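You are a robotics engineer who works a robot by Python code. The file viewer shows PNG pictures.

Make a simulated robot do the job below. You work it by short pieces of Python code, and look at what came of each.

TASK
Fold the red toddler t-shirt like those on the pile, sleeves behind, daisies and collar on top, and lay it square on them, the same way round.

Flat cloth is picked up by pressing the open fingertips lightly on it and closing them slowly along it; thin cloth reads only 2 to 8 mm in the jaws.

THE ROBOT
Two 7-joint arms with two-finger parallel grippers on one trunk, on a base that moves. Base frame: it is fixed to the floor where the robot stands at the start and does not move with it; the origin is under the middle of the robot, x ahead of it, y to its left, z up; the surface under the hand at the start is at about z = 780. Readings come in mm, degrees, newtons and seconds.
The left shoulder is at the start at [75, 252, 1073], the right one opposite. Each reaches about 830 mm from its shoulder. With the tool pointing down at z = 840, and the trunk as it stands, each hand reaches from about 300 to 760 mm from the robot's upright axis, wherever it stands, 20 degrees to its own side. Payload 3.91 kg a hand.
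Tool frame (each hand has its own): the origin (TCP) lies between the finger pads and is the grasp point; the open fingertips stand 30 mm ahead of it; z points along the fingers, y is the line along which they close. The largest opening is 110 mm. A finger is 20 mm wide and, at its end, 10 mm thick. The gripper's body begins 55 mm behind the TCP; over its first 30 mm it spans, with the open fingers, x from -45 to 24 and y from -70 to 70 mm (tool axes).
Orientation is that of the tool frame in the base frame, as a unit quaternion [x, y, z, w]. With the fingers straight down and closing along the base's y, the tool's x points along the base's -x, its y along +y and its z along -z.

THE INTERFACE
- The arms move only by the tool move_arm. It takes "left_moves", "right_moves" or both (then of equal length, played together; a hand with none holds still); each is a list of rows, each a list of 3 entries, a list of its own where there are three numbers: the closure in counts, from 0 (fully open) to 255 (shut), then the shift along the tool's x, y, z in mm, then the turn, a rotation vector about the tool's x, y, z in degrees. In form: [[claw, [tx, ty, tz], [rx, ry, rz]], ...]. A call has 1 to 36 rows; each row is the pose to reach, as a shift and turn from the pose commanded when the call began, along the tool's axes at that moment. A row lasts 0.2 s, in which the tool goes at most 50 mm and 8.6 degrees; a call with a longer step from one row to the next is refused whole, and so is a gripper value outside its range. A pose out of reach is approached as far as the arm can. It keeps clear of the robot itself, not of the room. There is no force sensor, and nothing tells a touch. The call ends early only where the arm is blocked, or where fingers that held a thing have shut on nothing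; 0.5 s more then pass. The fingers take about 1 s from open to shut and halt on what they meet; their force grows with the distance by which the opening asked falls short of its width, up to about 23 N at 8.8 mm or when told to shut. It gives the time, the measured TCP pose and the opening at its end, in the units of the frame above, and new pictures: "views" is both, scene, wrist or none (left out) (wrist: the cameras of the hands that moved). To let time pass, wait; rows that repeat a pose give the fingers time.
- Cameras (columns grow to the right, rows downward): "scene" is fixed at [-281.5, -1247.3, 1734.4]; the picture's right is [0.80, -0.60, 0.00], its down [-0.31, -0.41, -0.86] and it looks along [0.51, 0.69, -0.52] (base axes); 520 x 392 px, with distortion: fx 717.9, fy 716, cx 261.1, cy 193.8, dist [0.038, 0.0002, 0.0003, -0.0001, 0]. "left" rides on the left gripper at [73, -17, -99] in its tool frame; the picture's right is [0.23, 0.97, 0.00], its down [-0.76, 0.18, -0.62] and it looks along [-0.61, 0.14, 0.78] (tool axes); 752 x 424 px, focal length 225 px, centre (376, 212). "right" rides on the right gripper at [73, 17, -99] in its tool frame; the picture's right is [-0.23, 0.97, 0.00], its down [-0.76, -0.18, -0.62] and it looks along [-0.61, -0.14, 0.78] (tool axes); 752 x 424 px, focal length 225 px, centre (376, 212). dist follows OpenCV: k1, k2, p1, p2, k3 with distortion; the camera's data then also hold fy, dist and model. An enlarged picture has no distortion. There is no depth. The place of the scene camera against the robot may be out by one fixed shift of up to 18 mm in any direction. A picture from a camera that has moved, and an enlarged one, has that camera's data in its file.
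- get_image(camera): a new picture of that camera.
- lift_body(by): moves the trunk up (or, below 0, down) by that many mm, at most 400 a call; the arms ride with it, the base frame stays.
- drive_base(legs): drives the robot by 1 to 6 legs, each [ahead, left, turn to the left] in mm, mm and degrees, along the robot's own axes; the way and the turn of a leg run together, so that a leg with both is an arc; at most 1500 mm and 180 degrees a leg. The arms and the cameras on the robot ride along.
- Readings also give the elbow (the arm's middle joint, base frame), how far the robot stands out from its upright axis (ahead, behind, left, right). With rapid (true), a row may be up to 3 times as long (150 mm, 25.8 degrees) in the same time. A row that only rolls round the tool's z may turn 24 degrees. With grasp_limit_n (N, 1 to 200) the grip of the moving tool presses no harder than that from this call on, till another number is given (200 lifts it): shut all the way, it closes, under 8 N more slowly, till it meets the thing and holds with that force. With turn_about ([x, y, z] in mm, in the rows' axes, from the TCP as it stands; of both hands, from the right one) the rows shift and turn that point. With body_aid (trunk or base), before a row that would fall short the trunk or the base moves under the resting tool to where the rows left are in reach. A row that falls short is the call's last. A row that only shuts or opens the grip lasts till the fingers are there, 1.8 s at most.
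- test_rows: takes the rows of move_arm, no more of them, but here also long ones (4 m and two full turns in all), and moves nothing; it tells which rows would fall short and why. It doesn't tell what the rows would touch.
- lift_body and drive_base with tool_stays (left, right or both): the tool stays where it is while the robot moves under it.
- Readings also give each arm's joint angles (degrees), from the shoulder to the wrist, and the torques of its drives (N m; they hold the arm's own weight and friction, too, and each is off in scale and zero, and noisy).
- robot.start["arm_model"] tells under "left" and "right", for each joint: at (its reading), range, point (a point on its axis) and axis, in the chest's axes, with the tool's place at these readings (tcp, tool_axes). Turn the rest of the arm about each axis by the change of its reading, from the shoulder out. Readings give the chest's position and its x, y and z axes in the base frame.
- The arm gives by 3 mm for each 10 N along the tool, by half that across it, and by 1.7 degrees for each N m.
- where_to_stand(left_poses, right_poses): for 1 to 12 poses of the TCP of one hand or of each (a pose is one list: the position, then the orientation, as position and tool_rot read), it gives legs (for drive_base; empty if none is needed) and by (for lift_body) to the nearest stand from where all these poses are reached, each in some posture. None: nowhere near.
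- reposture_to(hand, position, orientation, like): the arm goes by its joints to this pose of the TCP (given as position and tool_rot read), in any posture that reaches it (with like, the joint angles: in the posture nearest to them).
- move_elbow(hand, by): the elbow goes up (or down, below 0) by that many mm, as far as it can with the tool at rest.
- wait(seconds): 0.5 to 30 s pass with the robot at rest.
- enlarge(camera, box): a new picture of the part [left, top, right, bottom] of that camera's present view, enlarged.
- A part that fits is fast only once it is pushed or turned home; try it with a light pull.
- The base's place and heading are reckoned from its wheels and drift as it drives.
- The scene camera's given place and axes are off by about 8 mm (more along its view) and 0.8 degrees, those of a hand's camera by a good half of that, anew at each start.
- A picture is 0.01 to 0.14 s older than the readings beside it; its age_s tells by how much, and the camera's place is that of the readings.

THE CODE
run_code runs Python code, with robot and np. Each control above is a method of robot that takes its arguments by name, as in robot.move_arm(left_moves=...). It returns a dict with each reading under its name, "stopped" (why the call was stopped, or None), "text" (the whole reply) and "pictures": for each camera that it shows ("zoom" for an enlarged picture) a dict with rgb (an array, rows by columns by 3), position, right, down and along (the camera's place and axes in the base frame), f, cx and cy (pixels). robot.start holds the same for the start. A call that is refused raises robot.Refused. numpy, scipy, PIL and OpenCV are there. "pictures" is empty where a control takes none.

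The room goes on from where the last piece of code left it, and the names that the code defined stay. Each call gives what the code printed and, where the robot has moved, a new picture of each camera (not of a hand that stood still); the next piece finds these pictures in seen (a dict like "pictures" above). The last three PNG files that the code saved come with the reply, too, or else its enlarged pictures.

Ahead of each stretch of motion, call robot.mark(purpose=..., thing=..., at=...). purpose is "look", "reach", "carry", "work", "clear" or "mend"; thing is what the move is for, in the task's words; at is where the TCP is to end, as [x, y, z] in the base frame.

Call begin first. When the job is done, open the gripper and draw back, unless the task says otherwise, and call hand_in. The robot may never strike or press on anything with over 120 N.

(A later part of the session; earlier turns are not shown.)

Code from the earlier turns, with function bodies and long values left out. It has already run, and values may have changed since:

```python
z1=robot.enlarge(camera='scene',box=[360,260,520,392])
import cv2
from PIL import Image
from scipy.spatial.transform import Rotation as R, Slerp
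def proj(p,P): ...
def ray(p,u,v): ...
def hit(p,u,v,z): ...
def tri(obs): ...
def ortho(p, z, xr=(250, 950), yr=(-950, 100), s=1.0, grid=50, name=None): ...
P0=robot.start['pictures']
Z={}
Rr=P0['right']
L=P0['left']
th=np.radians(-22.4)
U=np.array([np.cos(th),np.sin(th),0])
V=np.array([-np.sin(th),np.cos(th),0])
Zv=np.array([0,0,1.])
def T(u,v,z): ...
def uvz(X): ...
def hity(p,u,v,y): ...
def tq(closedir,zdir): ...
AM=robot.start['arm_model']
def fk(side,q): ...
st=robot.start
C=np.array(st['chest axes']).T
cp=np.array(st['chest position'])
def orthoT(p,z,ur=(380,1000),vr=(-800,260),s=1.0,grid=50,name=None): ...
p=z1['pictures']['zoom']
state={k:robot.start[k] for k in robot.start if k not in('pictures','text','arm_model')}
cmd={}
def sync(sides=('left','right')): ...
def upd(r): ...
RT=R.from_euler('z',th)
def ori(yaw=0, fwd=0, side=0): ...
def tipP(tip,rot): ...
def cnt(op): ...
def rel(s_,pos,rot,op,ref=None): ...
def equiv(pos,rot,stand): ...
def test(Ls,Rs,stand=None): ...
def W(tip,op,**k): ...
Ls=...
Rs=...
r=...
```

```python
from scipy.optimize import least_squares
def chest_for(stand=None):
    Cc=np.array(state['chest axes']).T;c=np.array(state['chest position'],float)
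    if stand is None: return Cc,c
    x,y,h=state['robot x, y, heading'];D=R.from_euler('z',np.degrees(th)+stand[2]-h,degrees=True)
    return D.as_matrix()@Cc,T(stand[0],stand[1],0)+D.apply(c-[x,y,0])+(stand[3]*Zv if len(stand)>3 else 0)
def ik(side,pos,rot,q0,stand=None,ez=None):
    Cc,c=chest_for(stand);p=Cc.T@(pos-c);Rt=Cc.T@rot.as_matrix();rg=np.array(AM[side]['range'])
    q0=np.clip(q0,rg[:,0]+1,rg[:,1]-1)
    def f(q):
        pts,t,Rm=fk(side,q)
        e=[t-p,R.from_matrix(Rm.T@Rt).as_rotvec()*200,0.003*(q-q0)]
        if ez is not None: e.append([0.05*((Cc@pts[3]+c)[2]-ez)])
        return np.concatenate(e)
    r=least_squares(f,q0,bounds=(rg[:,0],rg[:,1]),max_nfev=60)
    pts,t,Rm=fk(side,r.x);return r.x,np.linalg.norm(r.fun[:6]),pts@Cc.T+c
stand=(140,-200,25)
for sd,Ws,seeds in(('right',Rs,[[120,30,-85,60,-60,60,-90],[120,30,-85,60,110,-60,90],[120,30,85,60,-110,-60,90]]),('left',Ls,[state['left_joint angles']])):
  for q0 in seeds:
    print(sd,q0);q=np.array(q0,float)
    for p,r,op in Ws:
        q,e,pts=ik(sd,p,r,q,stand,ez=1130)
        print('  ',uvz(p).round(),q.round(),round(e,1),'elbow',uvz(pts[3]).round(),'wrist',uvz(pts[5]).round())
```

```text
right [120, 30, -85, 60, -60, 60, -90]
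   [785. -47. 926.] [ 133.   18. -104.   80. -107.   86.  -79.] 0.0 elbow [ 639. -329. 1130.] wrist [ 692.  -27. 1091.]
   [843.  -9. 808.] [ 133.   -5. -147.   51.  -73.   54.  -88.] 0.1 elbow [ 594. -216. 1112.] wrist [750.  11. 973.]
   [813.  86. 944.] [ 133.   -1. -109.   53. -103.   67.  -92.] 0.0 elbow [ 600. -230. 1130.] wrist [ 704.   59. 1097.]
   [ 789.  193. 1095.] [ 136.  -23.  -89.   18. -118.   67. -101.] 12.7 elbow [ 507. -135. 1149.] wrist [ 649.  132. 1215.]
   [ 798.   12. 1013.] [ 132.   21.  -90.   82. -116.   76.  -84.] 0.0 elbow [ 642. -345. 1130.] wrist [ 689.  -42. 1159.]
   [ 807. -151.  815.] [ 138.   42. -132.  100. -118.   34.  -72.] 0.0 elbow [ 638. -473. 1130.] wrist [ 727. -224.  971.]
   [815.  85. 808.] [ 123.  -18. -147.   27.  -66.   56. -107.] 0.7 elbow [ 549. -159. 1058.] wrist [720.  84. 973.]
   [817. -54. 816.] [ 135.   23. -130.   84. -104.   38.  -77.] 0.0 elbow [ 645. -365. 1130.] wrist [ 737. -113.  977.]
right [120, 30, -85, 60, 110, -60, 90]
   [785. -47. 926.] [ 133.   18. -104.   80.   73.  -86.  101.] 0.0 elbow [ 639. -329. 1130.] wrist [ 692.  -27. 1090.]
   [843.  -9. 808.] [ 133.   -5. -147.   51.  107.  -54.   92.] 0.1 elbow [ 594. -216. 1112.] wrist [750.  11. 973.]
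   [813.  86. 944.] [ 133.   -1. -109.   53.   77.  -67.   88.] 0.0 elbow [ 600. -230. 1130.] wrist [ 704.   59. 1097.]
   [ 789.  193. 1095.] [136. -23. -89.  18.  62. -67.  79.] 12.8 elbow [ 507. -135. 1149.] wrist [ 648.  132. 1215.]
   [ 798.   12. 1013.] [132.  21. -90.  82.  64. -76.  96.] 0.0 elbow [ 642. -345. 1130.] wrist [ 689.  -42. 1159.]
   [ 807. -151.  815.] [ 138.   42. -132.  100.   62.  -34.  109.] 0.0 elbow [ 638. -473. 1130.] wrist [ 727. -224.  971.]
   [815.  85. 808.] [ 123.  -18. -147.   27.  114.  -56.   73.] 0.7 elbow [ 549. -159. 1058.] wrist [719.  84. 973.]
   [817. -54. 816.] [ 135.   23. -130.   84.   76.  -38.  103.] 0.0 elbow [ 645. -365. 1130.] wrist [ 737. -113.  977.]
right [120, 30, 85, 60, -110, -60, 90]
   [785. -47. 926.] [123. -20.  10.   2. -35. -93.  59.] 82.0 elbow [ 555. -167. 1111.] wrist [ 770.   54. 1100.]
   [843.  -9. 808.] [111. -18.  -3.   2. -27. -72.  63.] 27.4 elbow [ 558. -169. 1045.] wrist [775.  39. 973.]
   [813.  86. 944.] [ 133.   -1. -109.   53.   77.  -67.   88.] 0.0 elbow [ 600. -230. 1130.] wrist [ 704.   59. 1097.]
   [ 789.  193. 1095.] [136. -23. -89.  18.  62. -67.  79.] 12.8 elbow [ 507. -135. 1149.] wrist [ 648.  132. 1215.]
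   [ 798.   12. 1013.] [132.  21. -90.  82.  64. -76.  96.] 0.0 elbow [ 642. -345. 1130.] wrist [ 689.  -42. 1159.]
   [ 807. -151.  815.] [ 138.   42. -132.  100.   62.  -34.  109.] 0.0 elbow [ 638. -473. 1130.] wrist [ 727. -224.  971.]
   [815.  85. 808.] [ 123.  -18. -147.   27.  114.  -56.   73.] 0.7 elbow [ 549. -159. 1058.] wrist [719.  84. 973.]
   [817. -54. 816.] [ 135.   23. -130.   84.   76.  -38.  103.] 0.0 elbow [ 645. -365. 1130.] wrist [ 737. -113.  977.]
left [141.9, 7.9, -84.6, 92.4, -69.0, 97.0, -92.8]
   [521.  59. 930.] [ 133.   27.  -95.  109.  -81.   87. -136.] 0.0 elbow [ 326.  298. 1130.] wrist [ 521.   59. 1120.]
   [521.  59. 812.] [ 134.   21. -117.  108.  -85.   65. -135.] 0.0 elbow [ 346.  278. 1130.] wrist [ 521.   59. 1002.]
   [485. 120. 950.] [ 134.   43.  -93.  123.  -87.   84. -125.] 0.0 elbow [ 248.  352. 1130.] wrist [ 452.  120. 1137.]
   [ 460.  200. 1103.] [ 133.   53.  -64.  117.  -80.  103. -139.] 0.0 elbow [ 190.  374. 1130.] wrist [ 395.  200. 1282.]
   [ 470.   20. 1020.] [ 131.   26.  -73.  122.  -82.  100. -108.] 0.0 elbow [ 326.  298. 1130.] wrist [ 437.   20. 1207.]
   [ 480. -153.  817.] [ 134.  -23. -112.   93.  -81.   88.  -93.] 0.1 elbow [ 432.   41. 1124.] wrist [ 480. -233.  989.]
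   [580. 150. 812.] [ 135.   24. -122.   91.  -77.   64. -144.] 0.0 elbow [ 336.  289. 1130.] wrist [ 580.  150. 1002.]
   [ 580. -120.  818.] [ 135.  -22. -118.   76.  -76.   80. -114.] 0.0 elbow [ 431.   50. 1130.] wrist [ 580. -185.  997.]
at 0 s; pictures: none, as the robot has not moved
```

```python
stand=(120,-110,0)
def Wd(tip,op,yaw,lean_u=0,lean_v=0):
    # fingers lean toward +u by lean_u and toward +v by lean_v (table frame), closing axis set by yaw
    r0=ori(yaw);d=-Zv+U*np.tan(np.radians(lean_u))+V*np.tan(np.radians(lean_v));d/=np.linalg.norm(d)
    ax=np.cross(-Zv,d);n=np.linalg.norm(ax)
    r=(R.from_rotvec(ax/n*np.arcsin(min(n,1)))*r0) if n>1e-9 else r0
    return (tipP(tip,r),r,op)
Ls=[Wd((490,-90,930),50,168),Wd((486,-107,782),50,168),Wd((480,-20,950),0,130),Wd((500,62,1110),0,90,10,-15),Wd((660,62,970),0,90,5,-5),Wd((815,62,790),0,90),Wd((520,0,782),0,90),Wd((770,0,800),0,90)]
Rs=[Wd((680,-270,970),50,-12,20),Wd((823,-178,782),50,-12,18,-4),Wd((680,-280,950),0,-50,15),Wd((500,-282,1110),0,-90,10,15),Wd((660,-282,970),0,-90,5,5),Wd((815,-282,790),0,-90),Wd((590,-282,782),0,-90),Wd((700,-282,790),0,-90)]
for sd,Ws,q0 in(('right',Rs,[120,30,-85,60,80,-60,90]),('left',Ls,[140,20,-85,92,-69,97,60])):
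    q=np.array(q0,float)
    for p,r,op in Ws:
        q,e,pts=ik(sd,p,r,q,stand,ez=1120)
        print(sd,uvz(p).round(),q.round(),round(e,1),'elbow',uvz(pts[3]).round(),'wrist',uvz(pts[5]).round())
print(test(Ls,None,stand)['text'])
pR,rR=equiv(Rs[0][0],Rs[0][1],stand)
qR,e,_=ik('right',pR,rR,[120,30,-85,60,80,-60,90],None,ez=1140);print(pR.round(),qR.round())
Cc,c=chest_for()
for t in np.linspace(0,1,8):
    pts,tcp,Rm=fk('right',np.array(state['right_joint angles'])*(1-t)+qR*t)
    print(uvz(Cc@tcp+c).round(),uvz(Cc@pts[5]+c).round(),uvz(Cc@pts[3]+c).round())
```

```text
right [ 670. -270.  998.] [130.  38. -83. 106.  82. -92.  80.] 0.0 elbow [ 475. -544. 1120.] wrist [ 605. -270. 1177.]
right [ 814. -176.  810.] [ 134.   -4. -140.   53.  117.  -51.   62.] 0.0 elbow [ 525. -324. 1120.] wrist [ 755. -163.  991.]
right [ 672. -280.  979.] [131.  38. -87. 103.  86. -91. 115.] 0.0 elbow [ 473. -547. 1120.] wrist [ 623. -280. 1163.]
right [ 495. -290. 1139.] [ 141.   50.  -62.  122.  118. -101.  172.] 0.4 elbow [ 415. -601. 1164.] wrist [ 463. -338. 1319.]
right [ 657. -285. 1000.] [130.  39. -82.  99.  97. -95. 151.] 0.0 elbow [ 471. -550. 1120.] wrist [ 641. -301. 1188.]
right [ 815. -282.  820.] [ 130.    2. -147.   36.  144.  -69.  109.] 0.1 elbow [ 530. -359. 1099.] wrist [ 815. -282. 1010.]
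right [ 590. -282.  812.] [ 134.   37. -118.  112.   92.  -67.  162.] 0.0 elbow [ 476. -543. 1120.] wrist [ 590. -282. 1002.]
right [ 700. -282.  820.] [ 133.   27. -119.   85.  103.  -68.  143.] 0.0 elbow [ 502. -492. 1120.] wrist [ 700. -282. 1010.]
left [490. -90. 960.] [129.  18. -83. 118. -79.  95.  88.] 0.0 elbow [ 516.  216. 1120.] wrist [ 490.  -90. 1150.]
left [ 486. -107.  812.] [ 132.   11. -112.  117.  -90.   67.   91.] 0.0 elbow [ 523.  176. 1120.] wrist [ 486. -107. 1002.]
left [480. -20. 980.] [129.  31. -79. 127. -75.  98.  48.] 0.0 elbow [ 491.  284. 1120.] wrist [ 480.  -20. 1170.]
left [ 495.   70. 1139.] [127.  43. -45. 122. -66. 112.  -4.] 0.0 elbow [ 446.  353. 1120.] wrist [ 463.  118. 1319.]
left [ 657.   65. 1000.] [130.  39. -82.  98. -83.  95. -30.] 0.0 elbow [ 467.  326. 1120.] wrist [ 641.   81. 1188.]
left [815.  62. 820.] [ 130.    2. -147.   35.  -35.   69.  -72.] 0.2 elbow [ 527.  135. 1096.] wrist [ 815.   62. 1010.]
left [520.   0. 812.] [ 133.   30. -116.  122.  -92.   68.    0.] 0.0 elbow [ 492.  284. 1120.] wrist [ 520.   -0. 1002.]
left [770.   0. 830.] [ 133.    7. -128.   55.  -58.   68.  -52.] 0.0 elbow [ 524.  158. 1120.] wrist [ 770.    0. 1020.]
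every row is in reach
[ 549. -159.  998.] [135.  38. -89. 106.  84. -88.  81.]
[ 503. -309. 1084.] [ 504. -308. 1274.] [ 259. -488. 1223.]
[ 521. -314. 1039.] [ 521. -342. 1227.] [ 272. -510. 1157.]
[ 543. -284.  996.] [ 545. -333. 1180.] [ 303. -508. 1099.]
[ 565. -226.  967.] [ 569. -287. 1147.] [ 348. -484. 1059.]
[ 579. -151.  956.] [ 582. -213. 1136.] [ 398. -442. 1042.]
[583. -71. 962.] [ 577. -126. 1144.] [ 444. -389. 1053.]
[577.   2. 977.] [ 551.  -39. 1161.] [ 475. -329. 1087.]
[568.  62. 998.] [ 508.   37. 1177.] [ 487. -268. 1140.]
at 0 s; pictures: scene
```

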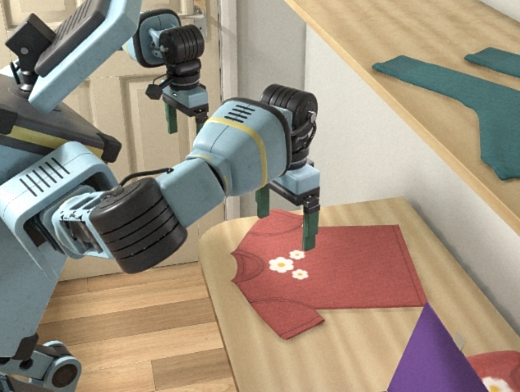

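```python
from scipy.interpolate import PchipInterpolator, CubicSpline
from scipy.spatial.transform import RotationSpline
def plan(Ls=None,Rs=None,step=40,rstep=8.0,n=None,ease=0.25,knots=None,maxn=36):
    WS={s_:w for s_,w in(('left',Ls),('right',Rs)) if w};m=len(next(iter(WS.values())))
    Pn={s_:np.array([cmd[s_][0]]+[w[0] for w in WS[s_]]) for s_ in WS}
    Rn={s_:R.concatenate([cmd[s_][1]]+[w[1] for w in WS[s_]]) for s_ in WS}
    On={s_:np.array([opc[s_]]+[w[2] for w in WS[s_]],float) for s_ in WS}
    if knots is None:
        d=np.max([np.maximum(np.linalg.norm(np.diff(Pn[s_],axis=0),axis=1)/step,np.degrees((Rn[s_][:-1].inv()*Rn[s_][1:]).magnitude())/rstep) for s_ in WS],0)
        d=np.maximum(d,0.3)
    else: d=np.array(knots,float)
    k=np.r_[0,np.cumsum(d)]/d.sum()
    N=n or max(2,int(np.ceil(d.sum())))
    while True:
        tt=np.linspace(0,1,2001);e=min(ease,2.5/N) if ease else 0
        vel=np.clip(np.minimum(tt,1-tt)/e,0,1) if e else np.ones_like(tt)
        ss=np.cumsum(vel);ss=(ss-ss[0])/(ss[-1]-ss[0]);s=np.interp(np.arange(1,N+1)/N,tt,ss)
        out={};ok=True
        for s_ in WS:
            P=PchipInterpolator(k,uvz(Pn[s_]))(s)@np.stack([U,V,Zv]);Q=Slerp(k,Rn[s_])(s);O=np.interp(s,k,On[s_])
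            Pa=np.vstack([Pn[s_][0],P]);Qa=R.concatenate([cmd[s_][1],Q])
            if np.linalg.norm(np.diff(Pa,axis=0),axis=1).max()>min(step*1.2,49.5) or np.degrees((Qa[:-1].inv()*Qa[1:]).magnitude()).max()>rstep*1.06: ok=False
            out[s_]=[(P[i],Q[i],O[i]) for i in range(N)]
        if ok: break
        N+=1
    assert N<=maxn,N
    return out
opc={'left':110,'right':110}
def show():
    for s_ in('left','right'):
        p=np.array(state[s_+'_position']);r=R.from_quat(state[s_+'_tool_rot'])
        print(s_,'tip',uvz(p+30*r.apply([0,0,1])).round(1),'err',uvz(p-cmd[s_][0]).round(1),round(np.degrees((r.inv()*cmd[s_][1]).magnitude()),1),'open',state[s_+'_opening'],'elbow',uvz(state[s_+'_elbow']).round(),'q',np.round(state[s_+'_joint angles']).astype(int).tolist())
    x,y,h=state['robot x, y, heading'];print('base',uvz([x,y,0])[:2].round(),round(h-np.degrees(th),1),'chest',state['chest position'],'out',state['stands out'],'t',state['clock'],'stopped',state['stopped'])
def run(pl,views='none',check=True,**kw):
    rows={s_+'_moves':[rel(s_,*w) for w in pl[s_]] for s_ in pl}
    if check:
        t=robot.test_rows(**rows)
        if 'every row is in reach' not in t['text']: print('NOT RUN:',t['text']);raise RuntimeError('short')
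    r=upd(robot.move_arm(**rows,views=views,**kw))
    for s_ in pl: cmd[s_]=pl[s_][-1][:2];opc[s_]=pl[s_][-1][2]
    if r['stopped']: print('STOPPED',r['text']);show();sync(list(pl));raise RuntimeError('stopped')
    return r
def go(Ls=None,Rs=None,views='none',check=True,**kw): return run(plan(Ls,Rs,**kw),views,check)
def mark(purpose,thing,at): robot.mark(purpose=purpose,thing=thing,at=[float(x) for x in at])
def drive(u,v,psi,**kw):
    x,y,h=state['robot x, y, heading'];d=R.from_euler('z',-h,degrees=True).apply(T(u,v,0)-[x,y,0]);dh=np.degrees(th)+psi-h
    a=np.radians(dh)
    if abs(a)>1e-3:  # constant twist: arc
        M=np.array([[np.sin(a),-(1-np.cos(a))],[1-np.cos(a),np.sin(a)]])/a;d=np.linalg.solve(M,d[:2])
    r=upd(robot.drive_base(legs=[[float(d[0]),float(d[1]),float(dh)]],**kw));sync();return r
stand=(120,-110,0)
pL,rL=equiv(*Wd((490,-90,930),50,168)[:2],stand)
pR,rR=equiv(*Wd((670,-270,975),50,-12,20)[:2],stand)
mark('reach','red toddler t-shirt',pL)
try: go([(pL,rL,50)],None,rstep=18)
except robot.Refused as e:
    print(e);go([(pL,rL,50)],None)
mark('reach','red toddler t-shirt',pR)
r=upd(robot.reposture_to(hand='right',position=list(map(float,pR)),orientation=list(map(float,rR.as_quat())),like=list(map(float,qR))));sync(['right'])
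show()
```

```text
row 2 steps farther than a row can; nothing moved
left tip [333.8 160.7 930. ] err [-0.1 -0.3  0. ] 0.2 open 52.0 elbow [ 214.  434. 1229.] q [151, 17, -104, 118, -67, 73, 82]
right tip [568.3  61.8 975.7] err [0. 0. 0.] 0.0 open 110.0 elbow [ 488. -270. 1132.] q [133, 38, -86, 108, 84, -92, 82]
base [-1.  3.] 22.1 chest [58.3, -0.1, 1083.4] out [570.0, 310.0, 380.0, 500.0] t 8.9 stopped None
at 9 s; pictures: scene, right, left
```

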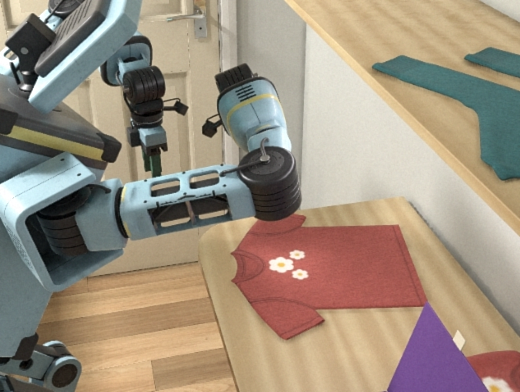

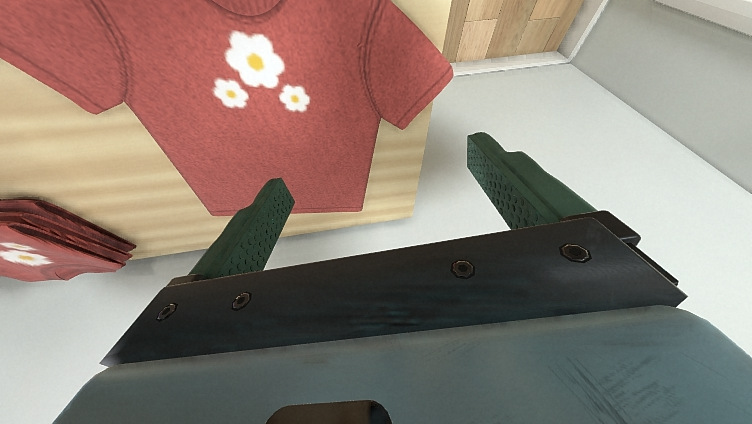

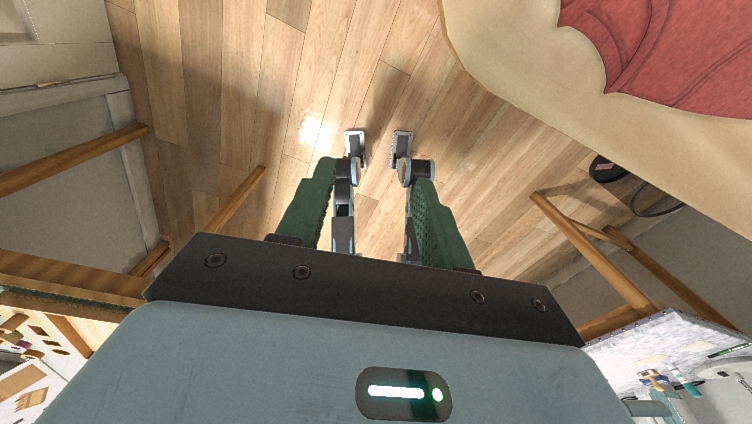

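```python
P1=dict(seen)
orthoT(seen['left'],0,ur=(-1000,1000),vr=(-1600,1200),s=0.4,grid=200,name='a.png')
Z['pile1']=robot.enlarge(camera='right',box=[0,170,180,300])['pictures']['zoom'];Image.fromarray(Z['pile1']['rgb']).save('b.png')
Z['floor']=robot.enlarge(camera='left',box=[480,110,752,380])['pictures']['zoom'];Image.fromarray(Z['floor']['rgb']).save('c.png')
Z['r1']=robot.enlarge(camera='right',box=[80,0,470,230])['pictures']['zoom']
Z['s1']=robot.enlarge(camera='scene',box=[200,180,460,376])['pictures']['zoom']
```

```text
at 9 s; pictures: a.png, b.png, c.png
```

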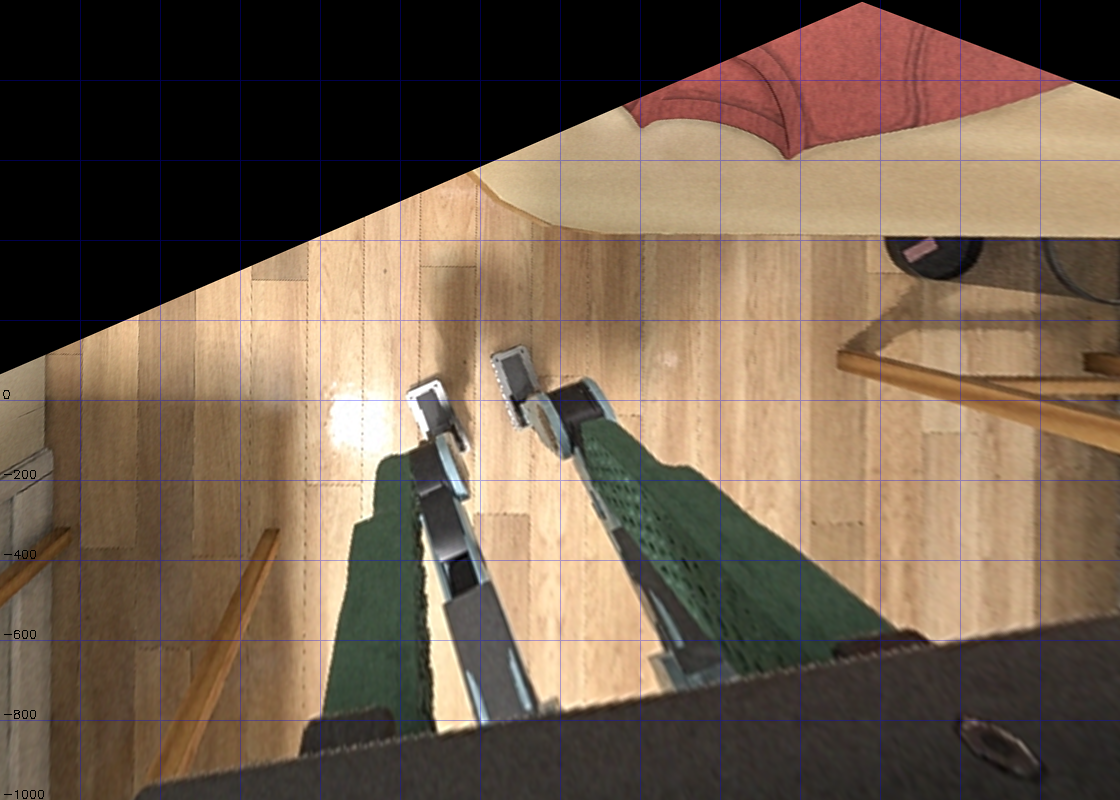

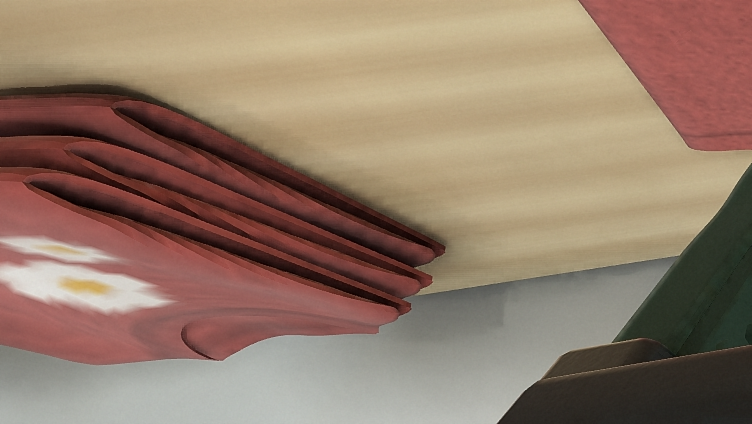

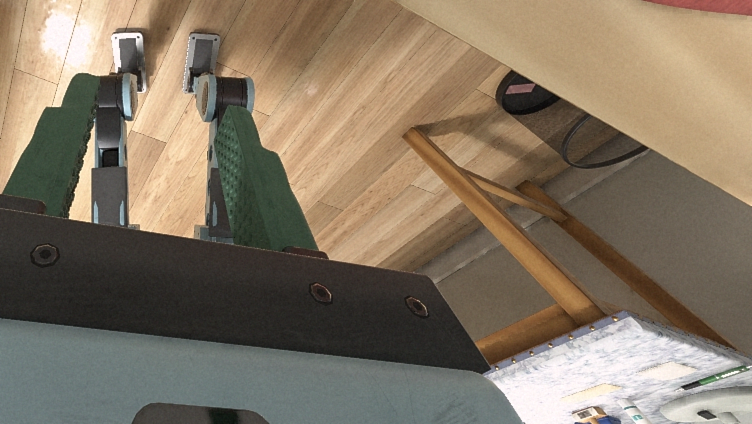

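```python
mark('reach','red toddler t-shirt',Wd((670,-270,975),50,-12,20)[0])
r=drive(120,-110,0);print(r['text'][:200]);show()
```

```text
clock: 10.9
left_position: [423.0, -274.3, 960.0]
left_tool_rot: [0.956, -0.294, 0.001, -0.001]
left_opening: 52.0
left_joint angles: [151.2, 16.7, -104.5, 118.0, -66.6, 73.1, 82.0]
left_joint torques
left tip [495.7 -92.3 930. ] err [0. 0. 0.] 0.0 open 52.0 elbow [ 488.  204. 1229.] q [151, 17, -104, 118, -67, 73, 82]
right tip [ 675.7 -272.2  975.4] err [0. 0. 0.] 0.0 open 110.0 elbow [ 478. -550. 1132.] q [133, 38, -86, 108, 84, -92, 82]
base [ 126. -114.] 0.3 chest [125.9, -177.3, 1083.6] out [570.0, 310.0, 380.0, 500.0] t 10.9 stopped None
at 11 s; pictures: scene, right, left
```

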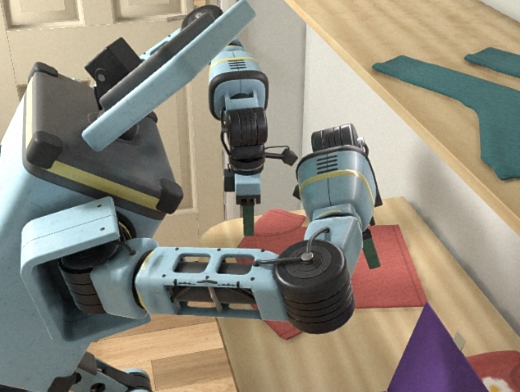

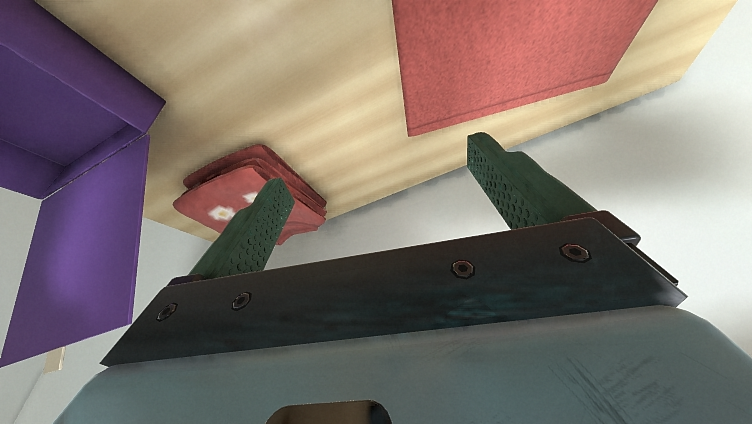

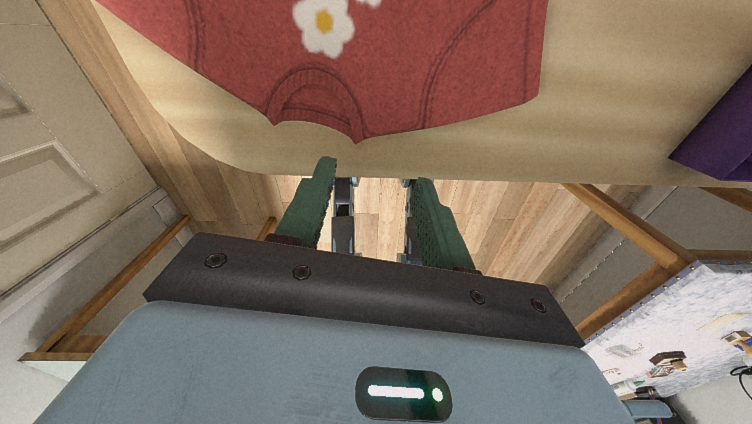

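```python
P2=dict(seen)
Z['pile2']=robot.enlarge(camera='right',box=[150,130,360,255])['pictures']['zoom'];Image.fromarray(Z['pile2']['rgb']).save('a.png')
orthoT(seen['right'],783,ur=(560,980),vr=(-720,180),s=1.25,name='b.png')
orthoT(seen['left'],783,ur=(380,700),vr=(-520,200),s=1.5,name='c.png')
```

```text
at 11 s; pictures: a.png, b.png, c.png
```

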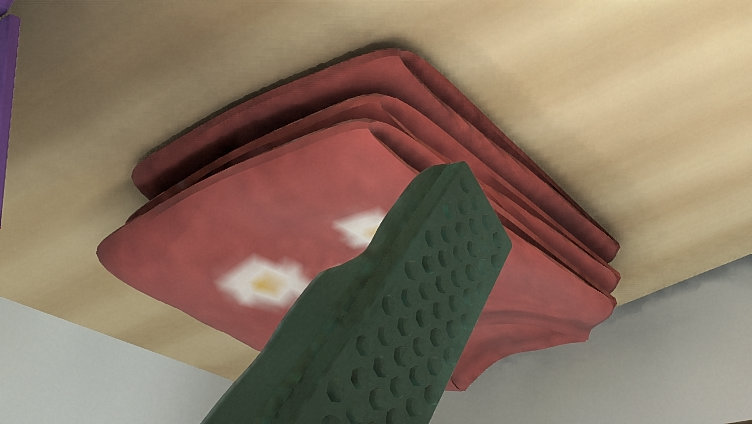

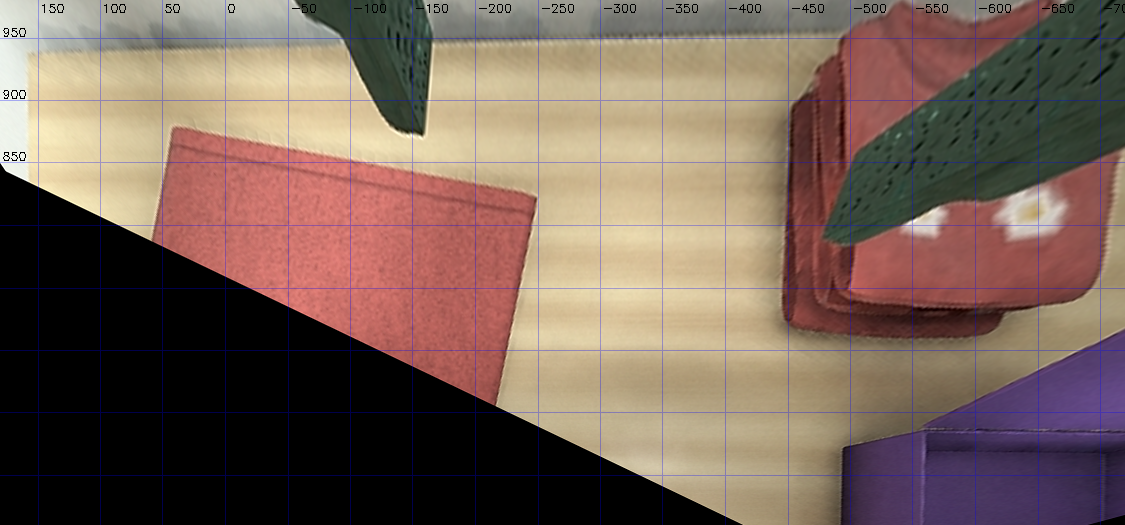

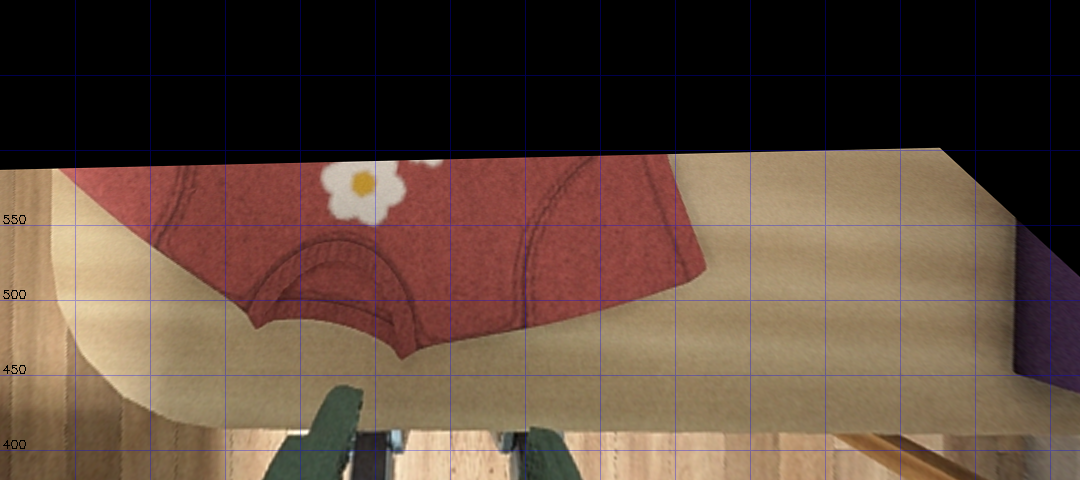

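```python
def redmask(im):
    f=cv2.GaussianBlur(im,(0,0),0.8).astype(float);return (f[...,0]>1.55*f[...,1])&(f[...,0]>60)&(f[...,0]>1.2*f[...,2])&(f[...,1]<1.35*f[...,2])
def yelmask(im):
    f=cv2.GaussianBlur(im,(0,0),0.8).astype(float);return (f[...,2]<0.62*f[...,0])&(f[...,1]>0.68*f[...,0])
feat={'nL':((478,31),(-1,0.4)),'nR':((458,-66),(-1,0)),'hR':((823,-245),(0.6,-0.8)),'hL':((882,46),(0.8,0.6)),'sRt':((516,-272),(-0.3,-1)),'sRb':((606,-241),(0.9,-0.4)),'sLb':((684,127),(1,0)),
      'd0':((576,-40),None),'d1':((619,-13),None),'d2':((604,-83),None)}
views={'L0':(P0['left'],'left',0,['nL','nR','hR','sRb','sLb','d0','d1','d2']),'R0':(P0['right'],'right',0,['nL','nR','hR','sRt','sRb']),
 'R1':(Z['r1'],'right',0,['hR','hL','sRb','sLb','d0','d1','d2']),'L1':(P1['left'],'left',0,['nL','nR']),'S':(Z['s1'],'scene',0,['nL','nR','hL','sRt','sRb','d0','d1','d2']),
 'R2':(P2['right'],'right',1,['hR','hL']),'L2':(P2['left'],'left',1,['nL','nR','sRt','d0'])}
obs=[];tiles=[]
for vn,(p,cam,bi,fs) in views.items():
    for fn in fs:
        (u0,v0),d=feat[fn];s=3;rad=26 if d else 21
        if cam=='scene': v0+=10
        im=orthoT(p,783,(u0-rad,u0+rad),(v0-rad,v0+rad),s,0)
        if d:
            ii,jj=np.nonzero(redmask(im));uu=u0+rad-ii/s;vv=v0+rad-jj/s;sc=uu*d[0]+vv*d[1];k=sc>sc.max()-0.5;u1,v1=uu[k].mean(),vv[k].mean()
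        else:
            n_,lab,stt,cen=cv2.connectedComponentsWithStats(yelmask(im).astype('u1'))
            if n_<2: print('miss',vn,fn);continue
            j=1+np.argmax(stt[1:,4]);u1,v1=u0+rad-cen[j][1]/s,v0+rad-cen[j][0]/s
        obs.append((vn,fn,proj(p,T(u1,v1,783))[0]))
        cv2.circle(im,(int((v0+rad-v1)*s),int((u0+rad-u1)*s)),3,(0,0,255),-1);im=cv2.resize(im,(120,120));cv2.putText(im,vn+fn,(2,12),0,0.45,(0,0,0),1);tiles.append(im)
while len(tiles)%9: tiles.append(np.zeros((120,120,3),'u1'))
Image.fromarray(np.vstack([np.hstack(tiles[i:i+9]) for i in range(0,len(tiles),9)])).save('a.png')
```

```text
at 11 s; pictures: a.png
```

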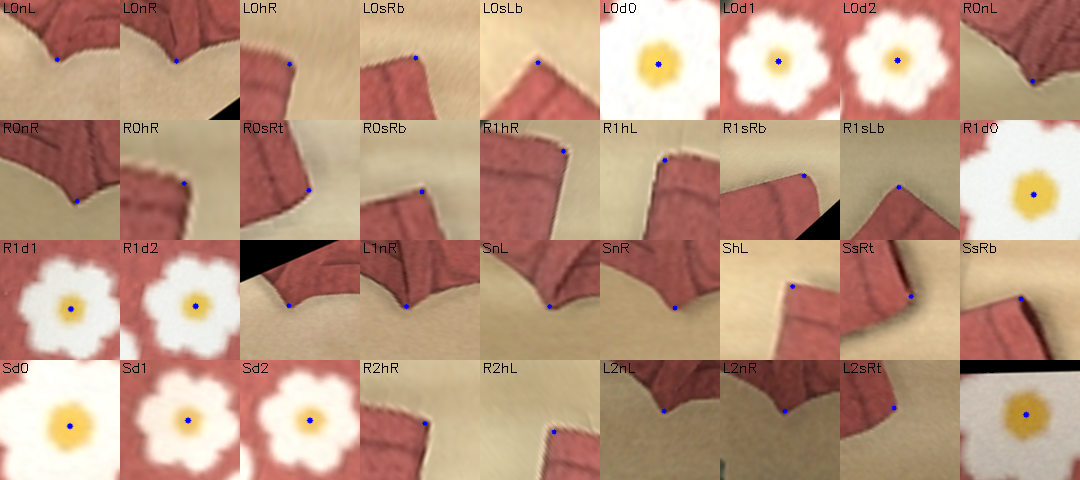

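```python
def adj(p,m,extra=None):
    # m: rot(3,deg) and shift(3,mm) in camera axes
    A=np.stack([p['right'],p['down'],p['along']],1);q=dict(p)
    q['position']=p['position']+A@m[3:6];A2=A@R.from_rotvec(m[:3],degrees=True).as_matrix()
    q['right'],q['down'],q['along']=A2.T;return q
def wmove(p,d,c):
    q=dict(p);D=R.from_euler('z',d[2],degrees=True)
    q['position']=c+D.apply(p['position']-c)+[d[0],d[1],0]
    for k in('right','down','along'): q[k]=D.apply(p[k])
    return q
fn_=list(feat);vn_=list(views);cB=T(126,-114,0)
def unpack(x):
    M={'left':x[0:6],'right':x[6:12],'scene':x[12:18]};dr=x[18:21];z0=x[21];F=x[22:22+3*len(fn_)].reshape(-1,3);E=x[22+3*len(fn_):].reshape(-1,6);return M,dr,z0,F,E
def res(x):
    M,dr,z0,F,E=unpack(x);r=[];cams={}
    for i,vn in enumerate(vn_):
        p,cam,bi,_=views[vn];q=adj(p,M[cam]+E[i])
        cams[vn]=wmove(q,dr,cB) if bi==0 and cam!='scene' else q   # frame = present odometry
    for vn,fn,uv in obs:
        f=F[fn_.index(fn)];pp,zz=proj(cams[vn],T(f[0],f[1],z0+f[2]));r+=list((pp-uv)*zz/cams[vn]['f']/(0.5 if fn[0]=='d' else 1.0))
    r+=list(x[:12]/np.tile([.3,.3,.3,3,3,3],2))+list(x[12:18]/[.6,.6,.6,10,10,10])+list(dr/[6,6,.6])+[(z0-783)/10]+list(F[:,2]/1.5)+list((E/[.12,.12,.12,1.5,1.5,1.5]).ravel())
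    return np.array(r)
x0=np.r_[np.zeros(21),783,np.array([[*feat[f][0],0] for f in fn_]).ravel(),np.zeros(6*len(vn_))]
sol=least_squares(res,x0);M,dr,z0,F,E=unpack(sol.x);cov=np.linalg.inv(sol.jac.T@sol.jac)
print({k:v.round(2) for k,v in M.items()},dr.round(2),z0,np.sqrt(cov[21,21]),sol.cost);FT={f:F[i] for i,f in enumerate(fn_)};print({k:v.round(1).tolist() for k,v in FT.items()})
def cal(p,cam): return adj(p,M[cam])
def fingers(p,side,im=None,op=None,col=(255,255,0)):
    pos=np.array(state[side+'_position']);r=R.from_quat(state[side+'_tool_rot']);op=state[side+'_opening'] if op is None else op
    im=p['rgb'].copy() if im is None else im
    for sg in(1,-1):
        c=np.array([[10,sg*op/2,30],[-10,sg*op/2,30],[-10,sg*(op/2+10),30],[10,sg*(op/2+10),30]])
        cv2.polylines(im,[proj(p,pos+r.apply(c))[0].round().astype('i4')],True,col,1)
    return im
out=[]
for sd in('left','right'):
    p=robot.enlarge(camera=sd,box=[240,100,520,258])['pictures']['zoom'];im=fingers(p,sd);out.append(fingers(cal(p,sd),sd,im,col=(0,0,255)))
Image.fromarray(np.vstack(out)).save('a.png')
pa,pb=cal(Z['pile1'],'right'),cal(Z['pile2'],'right');pa=wmove(pa,dr,cB)
for nm,a,b in[('neckL',(378,332),(588,338)),('neckR',(220,359),(461,389)),('topNL',(26,181),(367,127)),('botNL',(118,101),(402,51)),('botFL',(445,249),(619,245)),('topFL',(398,315),(612,308))]:
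    X,e=tri([(pa,*a),(pb,*b)]);print(nm,uvz(X).round(),e)
```

```text
{'left': array([-0.19, -0.01, -0.1 ,  1.68,  0.47, -2.55]), 'right': array([ 0.09, -0.02,  0.72,  1.26,  2.66,  6.09]), 'scene': array([ 0.01,  0.19, -0.02,  0.03,  5.11,  2.38])} [ 1.19 -3.53  0.01] 782.6058361024036 2.853745531212584 17.65032887633509
{'nL': [480.0, 29.6, -0.7], 'nR': [459.5, -68.8, -1.5], 'hR': [830.1, -247.2, -0.7], 'hL': [890.6, 42.4, 0.0], 'sRt': [520.4, -273.3, -0.6], 'sRb': [608.7, -241.6, 2.2], 'sLb': [687.3, 126.6, 0.0], 'd0': [577.0, -42.5, 0.3], 'd1': [621.6, -15.1, 0.5], 'd2': [606.8, -85.4, 0.4]}
neckL [ 906. -479.  838.] [array([-1.3, -1.6]), array([1.5, 1.7])]
neckR [ 907. -575.  839.] [array([-2. , -1.9]), array([1.9, 1.9])]
topNL [ 719. -445.  839.] [array([-4.7, -1.8]), array([3.6, 2.1])]
botNL [ 722. -438.  796.] [array([-2.5, -1.1]), array([2. , 1.3])]
botFL [ 894. -447.  790.] [array([-1.6, -1.7]), array([1.7, 1.9])]
topFL [ 886. -449.  838.] [array([-1.5, -1.9]), array([1.7, 2. ])]
at 11 s; pictures: a.png
```

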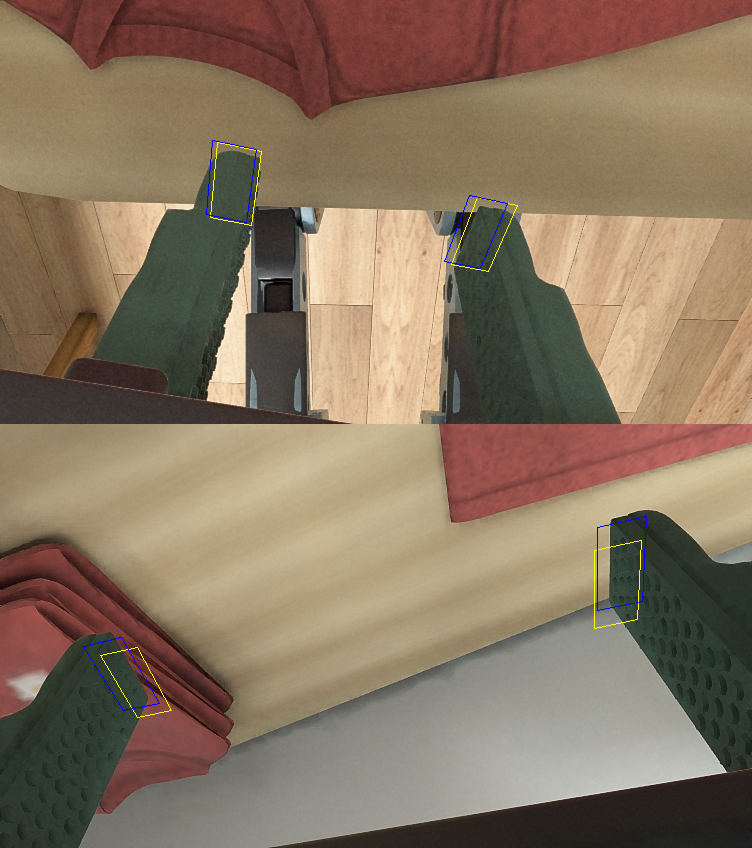

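```python
print([uvz(hit(pb,*uv,z)).round().tolist() for uv,z in [((97,255),834),((133,178),790),((265,285),839)]])
o=(FT['nL'][:2]+FT['nR'][:2])/2;A_=(FT['hL'][:2]+FT['hR'][:2])/2-o;A_/=np.linalg.norm(A_);B_=np.array([-A_[1],A_[0]])
def ab(a,b,z): return (*(o+a*A_+b*B_),z)
gL=lambda z,op:Wd(ab(40,-86,z),op,168)
gR=lambda z,op:Wd(ab(384,-86,z),op,-12,14,-3)
opc['right']=110
mark('reach','red toddler t-shirt',gL(780,52)[0])
r=go([gL(860,52),gL(793,52)],[Wd((800,-198,860),52,-12,15,-3),gR(795,52)],views='both');show()
tq0={s_:np.array(state[s_+'_joint torques']) for s_ in('left','right')};print(tq0)
```

```text
[[716.0, -602.0, 834.0], [716.0, -599.0, 790.0], [766.0, -563.0, 839.0]]
left tip [ 491.7 -113.5  792.7] err [ 0.5 -1.6 -0.3] 0.3 open 52.0 elbow [ 522.  155. 1161.] q [139, 8, -117, 117, -84, 61, 91]
right tip [ 828.4 -185.3  794.8] err [ 0.8 -1.8 -0.2] 0.2 open 51.9 elbow [ 536. -366. 1041.] q [116, 5, -93, 49, 76, -76, 59]
base [ 127. -115.] 0.2 chest [126.4, -179.1, 1083.3] out [730.0, 310.0, 340.0, 320.0] t 13.0 stopped None
{'left': array([15.77,  1.93,  8.07, -0.09, -0.13,  0.07, -0.03]), 'right': array([22.53, -0.39,  6.04,  0.48, -0.35,  0.17,  0.08])}
at 13 s; pictures: scene, right, left
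```

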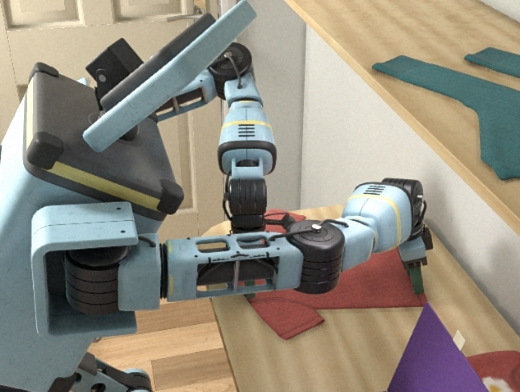

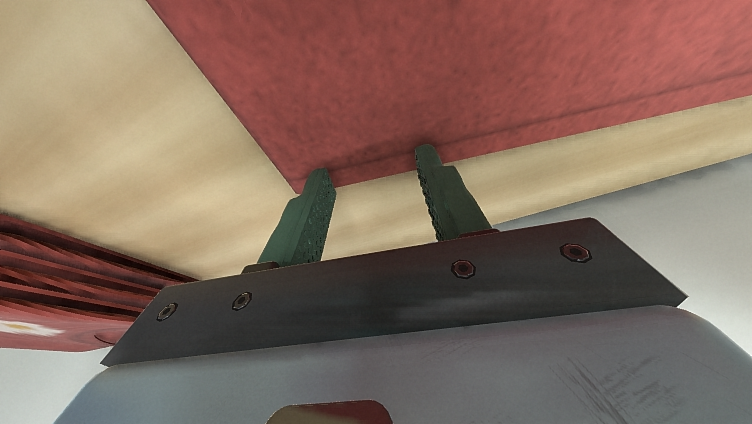

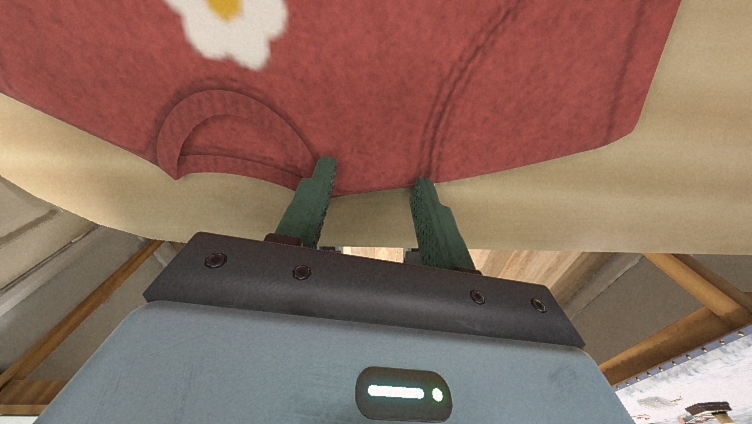

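```python
P3=dict(seen)
def corner(p,u0,v0,d,z=783,rad=20,s=3):
    im=orthoT(p,z,(u0-rad,u0+rad),(v0-rad,v0+rad),s,0)
    ii,jj=np.nonzero(redmask(im));uu=u0+rad-ii/s;vv=v0+rad-jj/s;sc=uu*d[0]+vv*d[1];k=sc>sc.max()-0.5
    return proj(p,T(uu[k].mean(),vv[k].mean(),z))[0]
for sd,fs in(('left',['nL','sRt']),('right',['hR'])):
    a,b=cal(P2[sd],sd),cal(P3[sd],sd)
    for f in fs:
        ua,ub=[corner(p,*FT[f][:2],feat[f][1]) for p in(a,b)]
        X,e=tri([(a,*ua),(b,*ub)]);print(sd,f,uvz(X).round(1),e,uvz(hit(a,*ua,783)).round(1),uvz(hit(b,*ub,783)).round(1))
def tipsT(im,side,ur,vr,s):
    pos=np.array(state[side+'_position']);r=R.from_quat(state[side+'_tool_rot']);op=state[side+'_opening']
    for sg in(1,-1):
        c=uvz(pos+r.apply(np.array([[10,sg*op/2,30],[-10,sg*op/2,30],[-10,sg*(op/2+10),30],[10,sg*(op/2+10),30]])))
        cv2.polylines(im,[np.stack([(vr[1]-c[:,1])*s,(ur[1]-c[:,0])*s],1).round().astype('i4')],True,(255,255,0),1)
    return im
a=tipsT(orthoT(cal(P3['left'],'left'),783,(420,580),(-290,60),3),'left',(420,580),(-290,60),3)
b=tipsT(orthoT(cal(P3['right'],'right'),783,(740,900),(-330,20),3),'right',(740,900),(-330,20),3)
Image.fromarray(np.vstack([b,a])).save('a.png')
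```

```text
left nL [481.2  29.4 782.4] [array([-0.1, -0.2]), array([0.2, 0.3])] [481.2  29.  783. ] [481.8  28.8 783. ]
left sRt [ 522.5 -272.9  782.6] [array([ 0.7, -1.1]), array([-1.7,  1.7])] [ 521.5 -272.4  783. ] [ 523.7 -272.8  783. ]
right hR [ 828.4 -247.2  782.5] [array([-0. , -0.1]), array([0.1, 0.1])] [ 828.2 -247.2  783. ] [ 827.9 -246.8  783. ]
at 13 s; pictures: a.png
```

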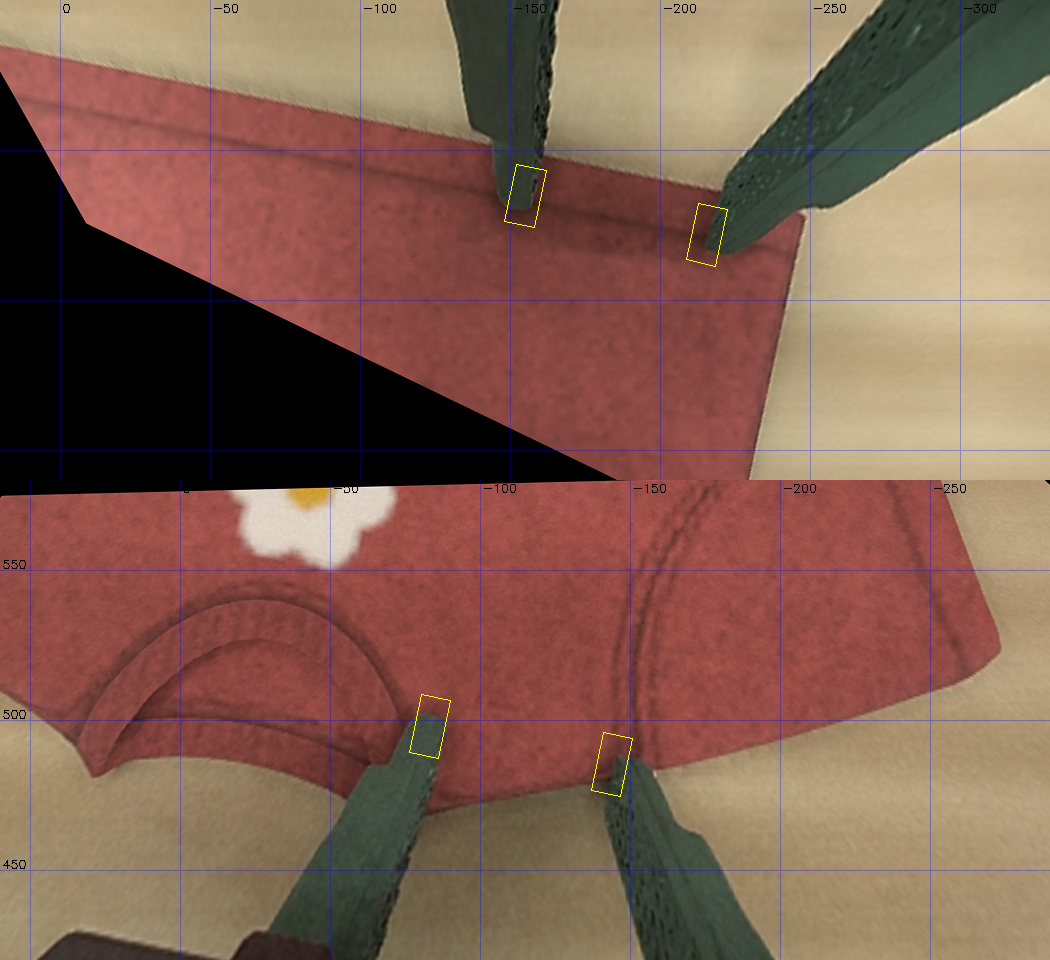

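```python
sync()
def force(side,tau0):
    q=np.array(state[side+'_joint angles']);Cc,c=chest_for();J=np.zeros((3,7))
    for i in range(7):
        dq=np.zeros(7);dq[i]=0.5;J[:,i]=Cc@(fk(side,q+dq)[1]-fk(side,q-dq)[1])/np.radians(1)/1000
    d=np.array(state[side+'_joint torques'])-tau0
    return uvz(-np.linalg.lstsq(J.T,d,rcond=None)[0]).round(1),d.round(2)
gL=lambda z,op:Wd(ab(42,-83,z),op,168)
gR=lambda z,op:Wd(ab(384,-83,z),op,-12,14,-3)
r=go([gL(779,52)],[gR(781,52)],n=3);show()
for s_ in tq0: print(force(s_,tq0[s_]))
```

```text
left tip [ 493.2 -109.9  781. ] err [-0.3 -0.3  2. ] 0.4 open 51.9 elbow [ 524.  158. 1152.] q [138, 8, -118, 116, -86, 60, 90]
right tip [ 828.6 -180.6  785. ] err [ 0.4 -0.1  4. ] 0.2 open 52.0 elbow [ 535. -359. 1035.] q [115, 4, -93, 47, 76, -75, 58]
base [ 127. -115.] 0.2 chest [125.6, -179.0, 1083.4] out [730.0, 310.0, 350.0, 320.0] t 14.1 stopped None
(array([-1.5, -3. ,  4.6]), array([-1.04,  1.1 , -2.26,  0.  , -0.28,  0.11, -0.05]))
(array([ 0.4, -2.1,  7.4]), array([-4.75, -1.12, -1.01,  0.6 ,  0.92,  0.15,  0.03]))
at 14 s; pictures: scene, right, left
```

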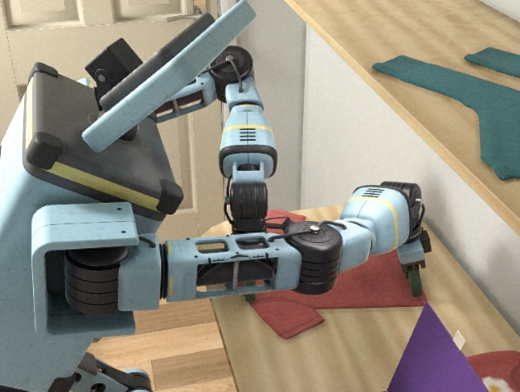

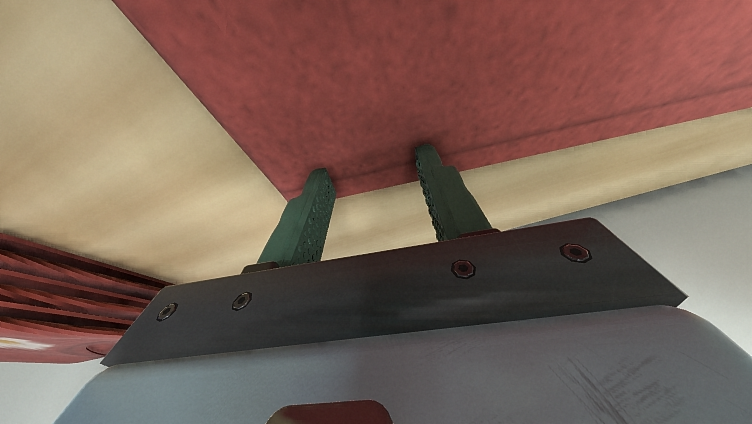

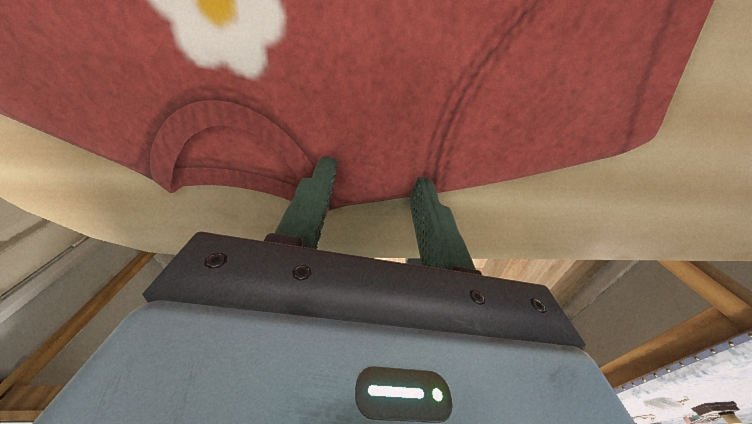

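```python
def close(poses,ops,views='both'):
    return run({s_:[(p[0],p[1],o_) for o_ in ops] for s_,p in poses.items()},views,check=False)
mark('work','red toddler t-shirt',gL(779,52)[0])
r=close({'left':gL(779,0),'right':gR(782.5,0)},[45,38,31,24,17,10,0]);show()
zs=[robot.enlarge(camera=sd,box=[250,90,500,231])['pictures']['zoom'] for sd in('left','right')]
```

```text
left tip [ 494.  -109.4  780.9] err [0.3 0.1 1.9] 0.4 open 4.1 elbow [ 524.  159. 1152.] q [138, 8, -118, 117, -86, 60, 90]
right tip [ 828.5 -179.6  785.1] err [0.2 0.8 2.5] 0.3 open 4.6 elbow [ 536. -360. 1035.] q [115, 4, -93, 47, 75, -75, 59]
base [ 127. -115.] 0.2 chest [125.8, -178.9, 1083.3] out [730.0, 310.0, 350.0, 320.0] t 21.5 stopped None
at 22 s; pictures: scene, right, left, 052_zoom.png, 053_zoom.png
```

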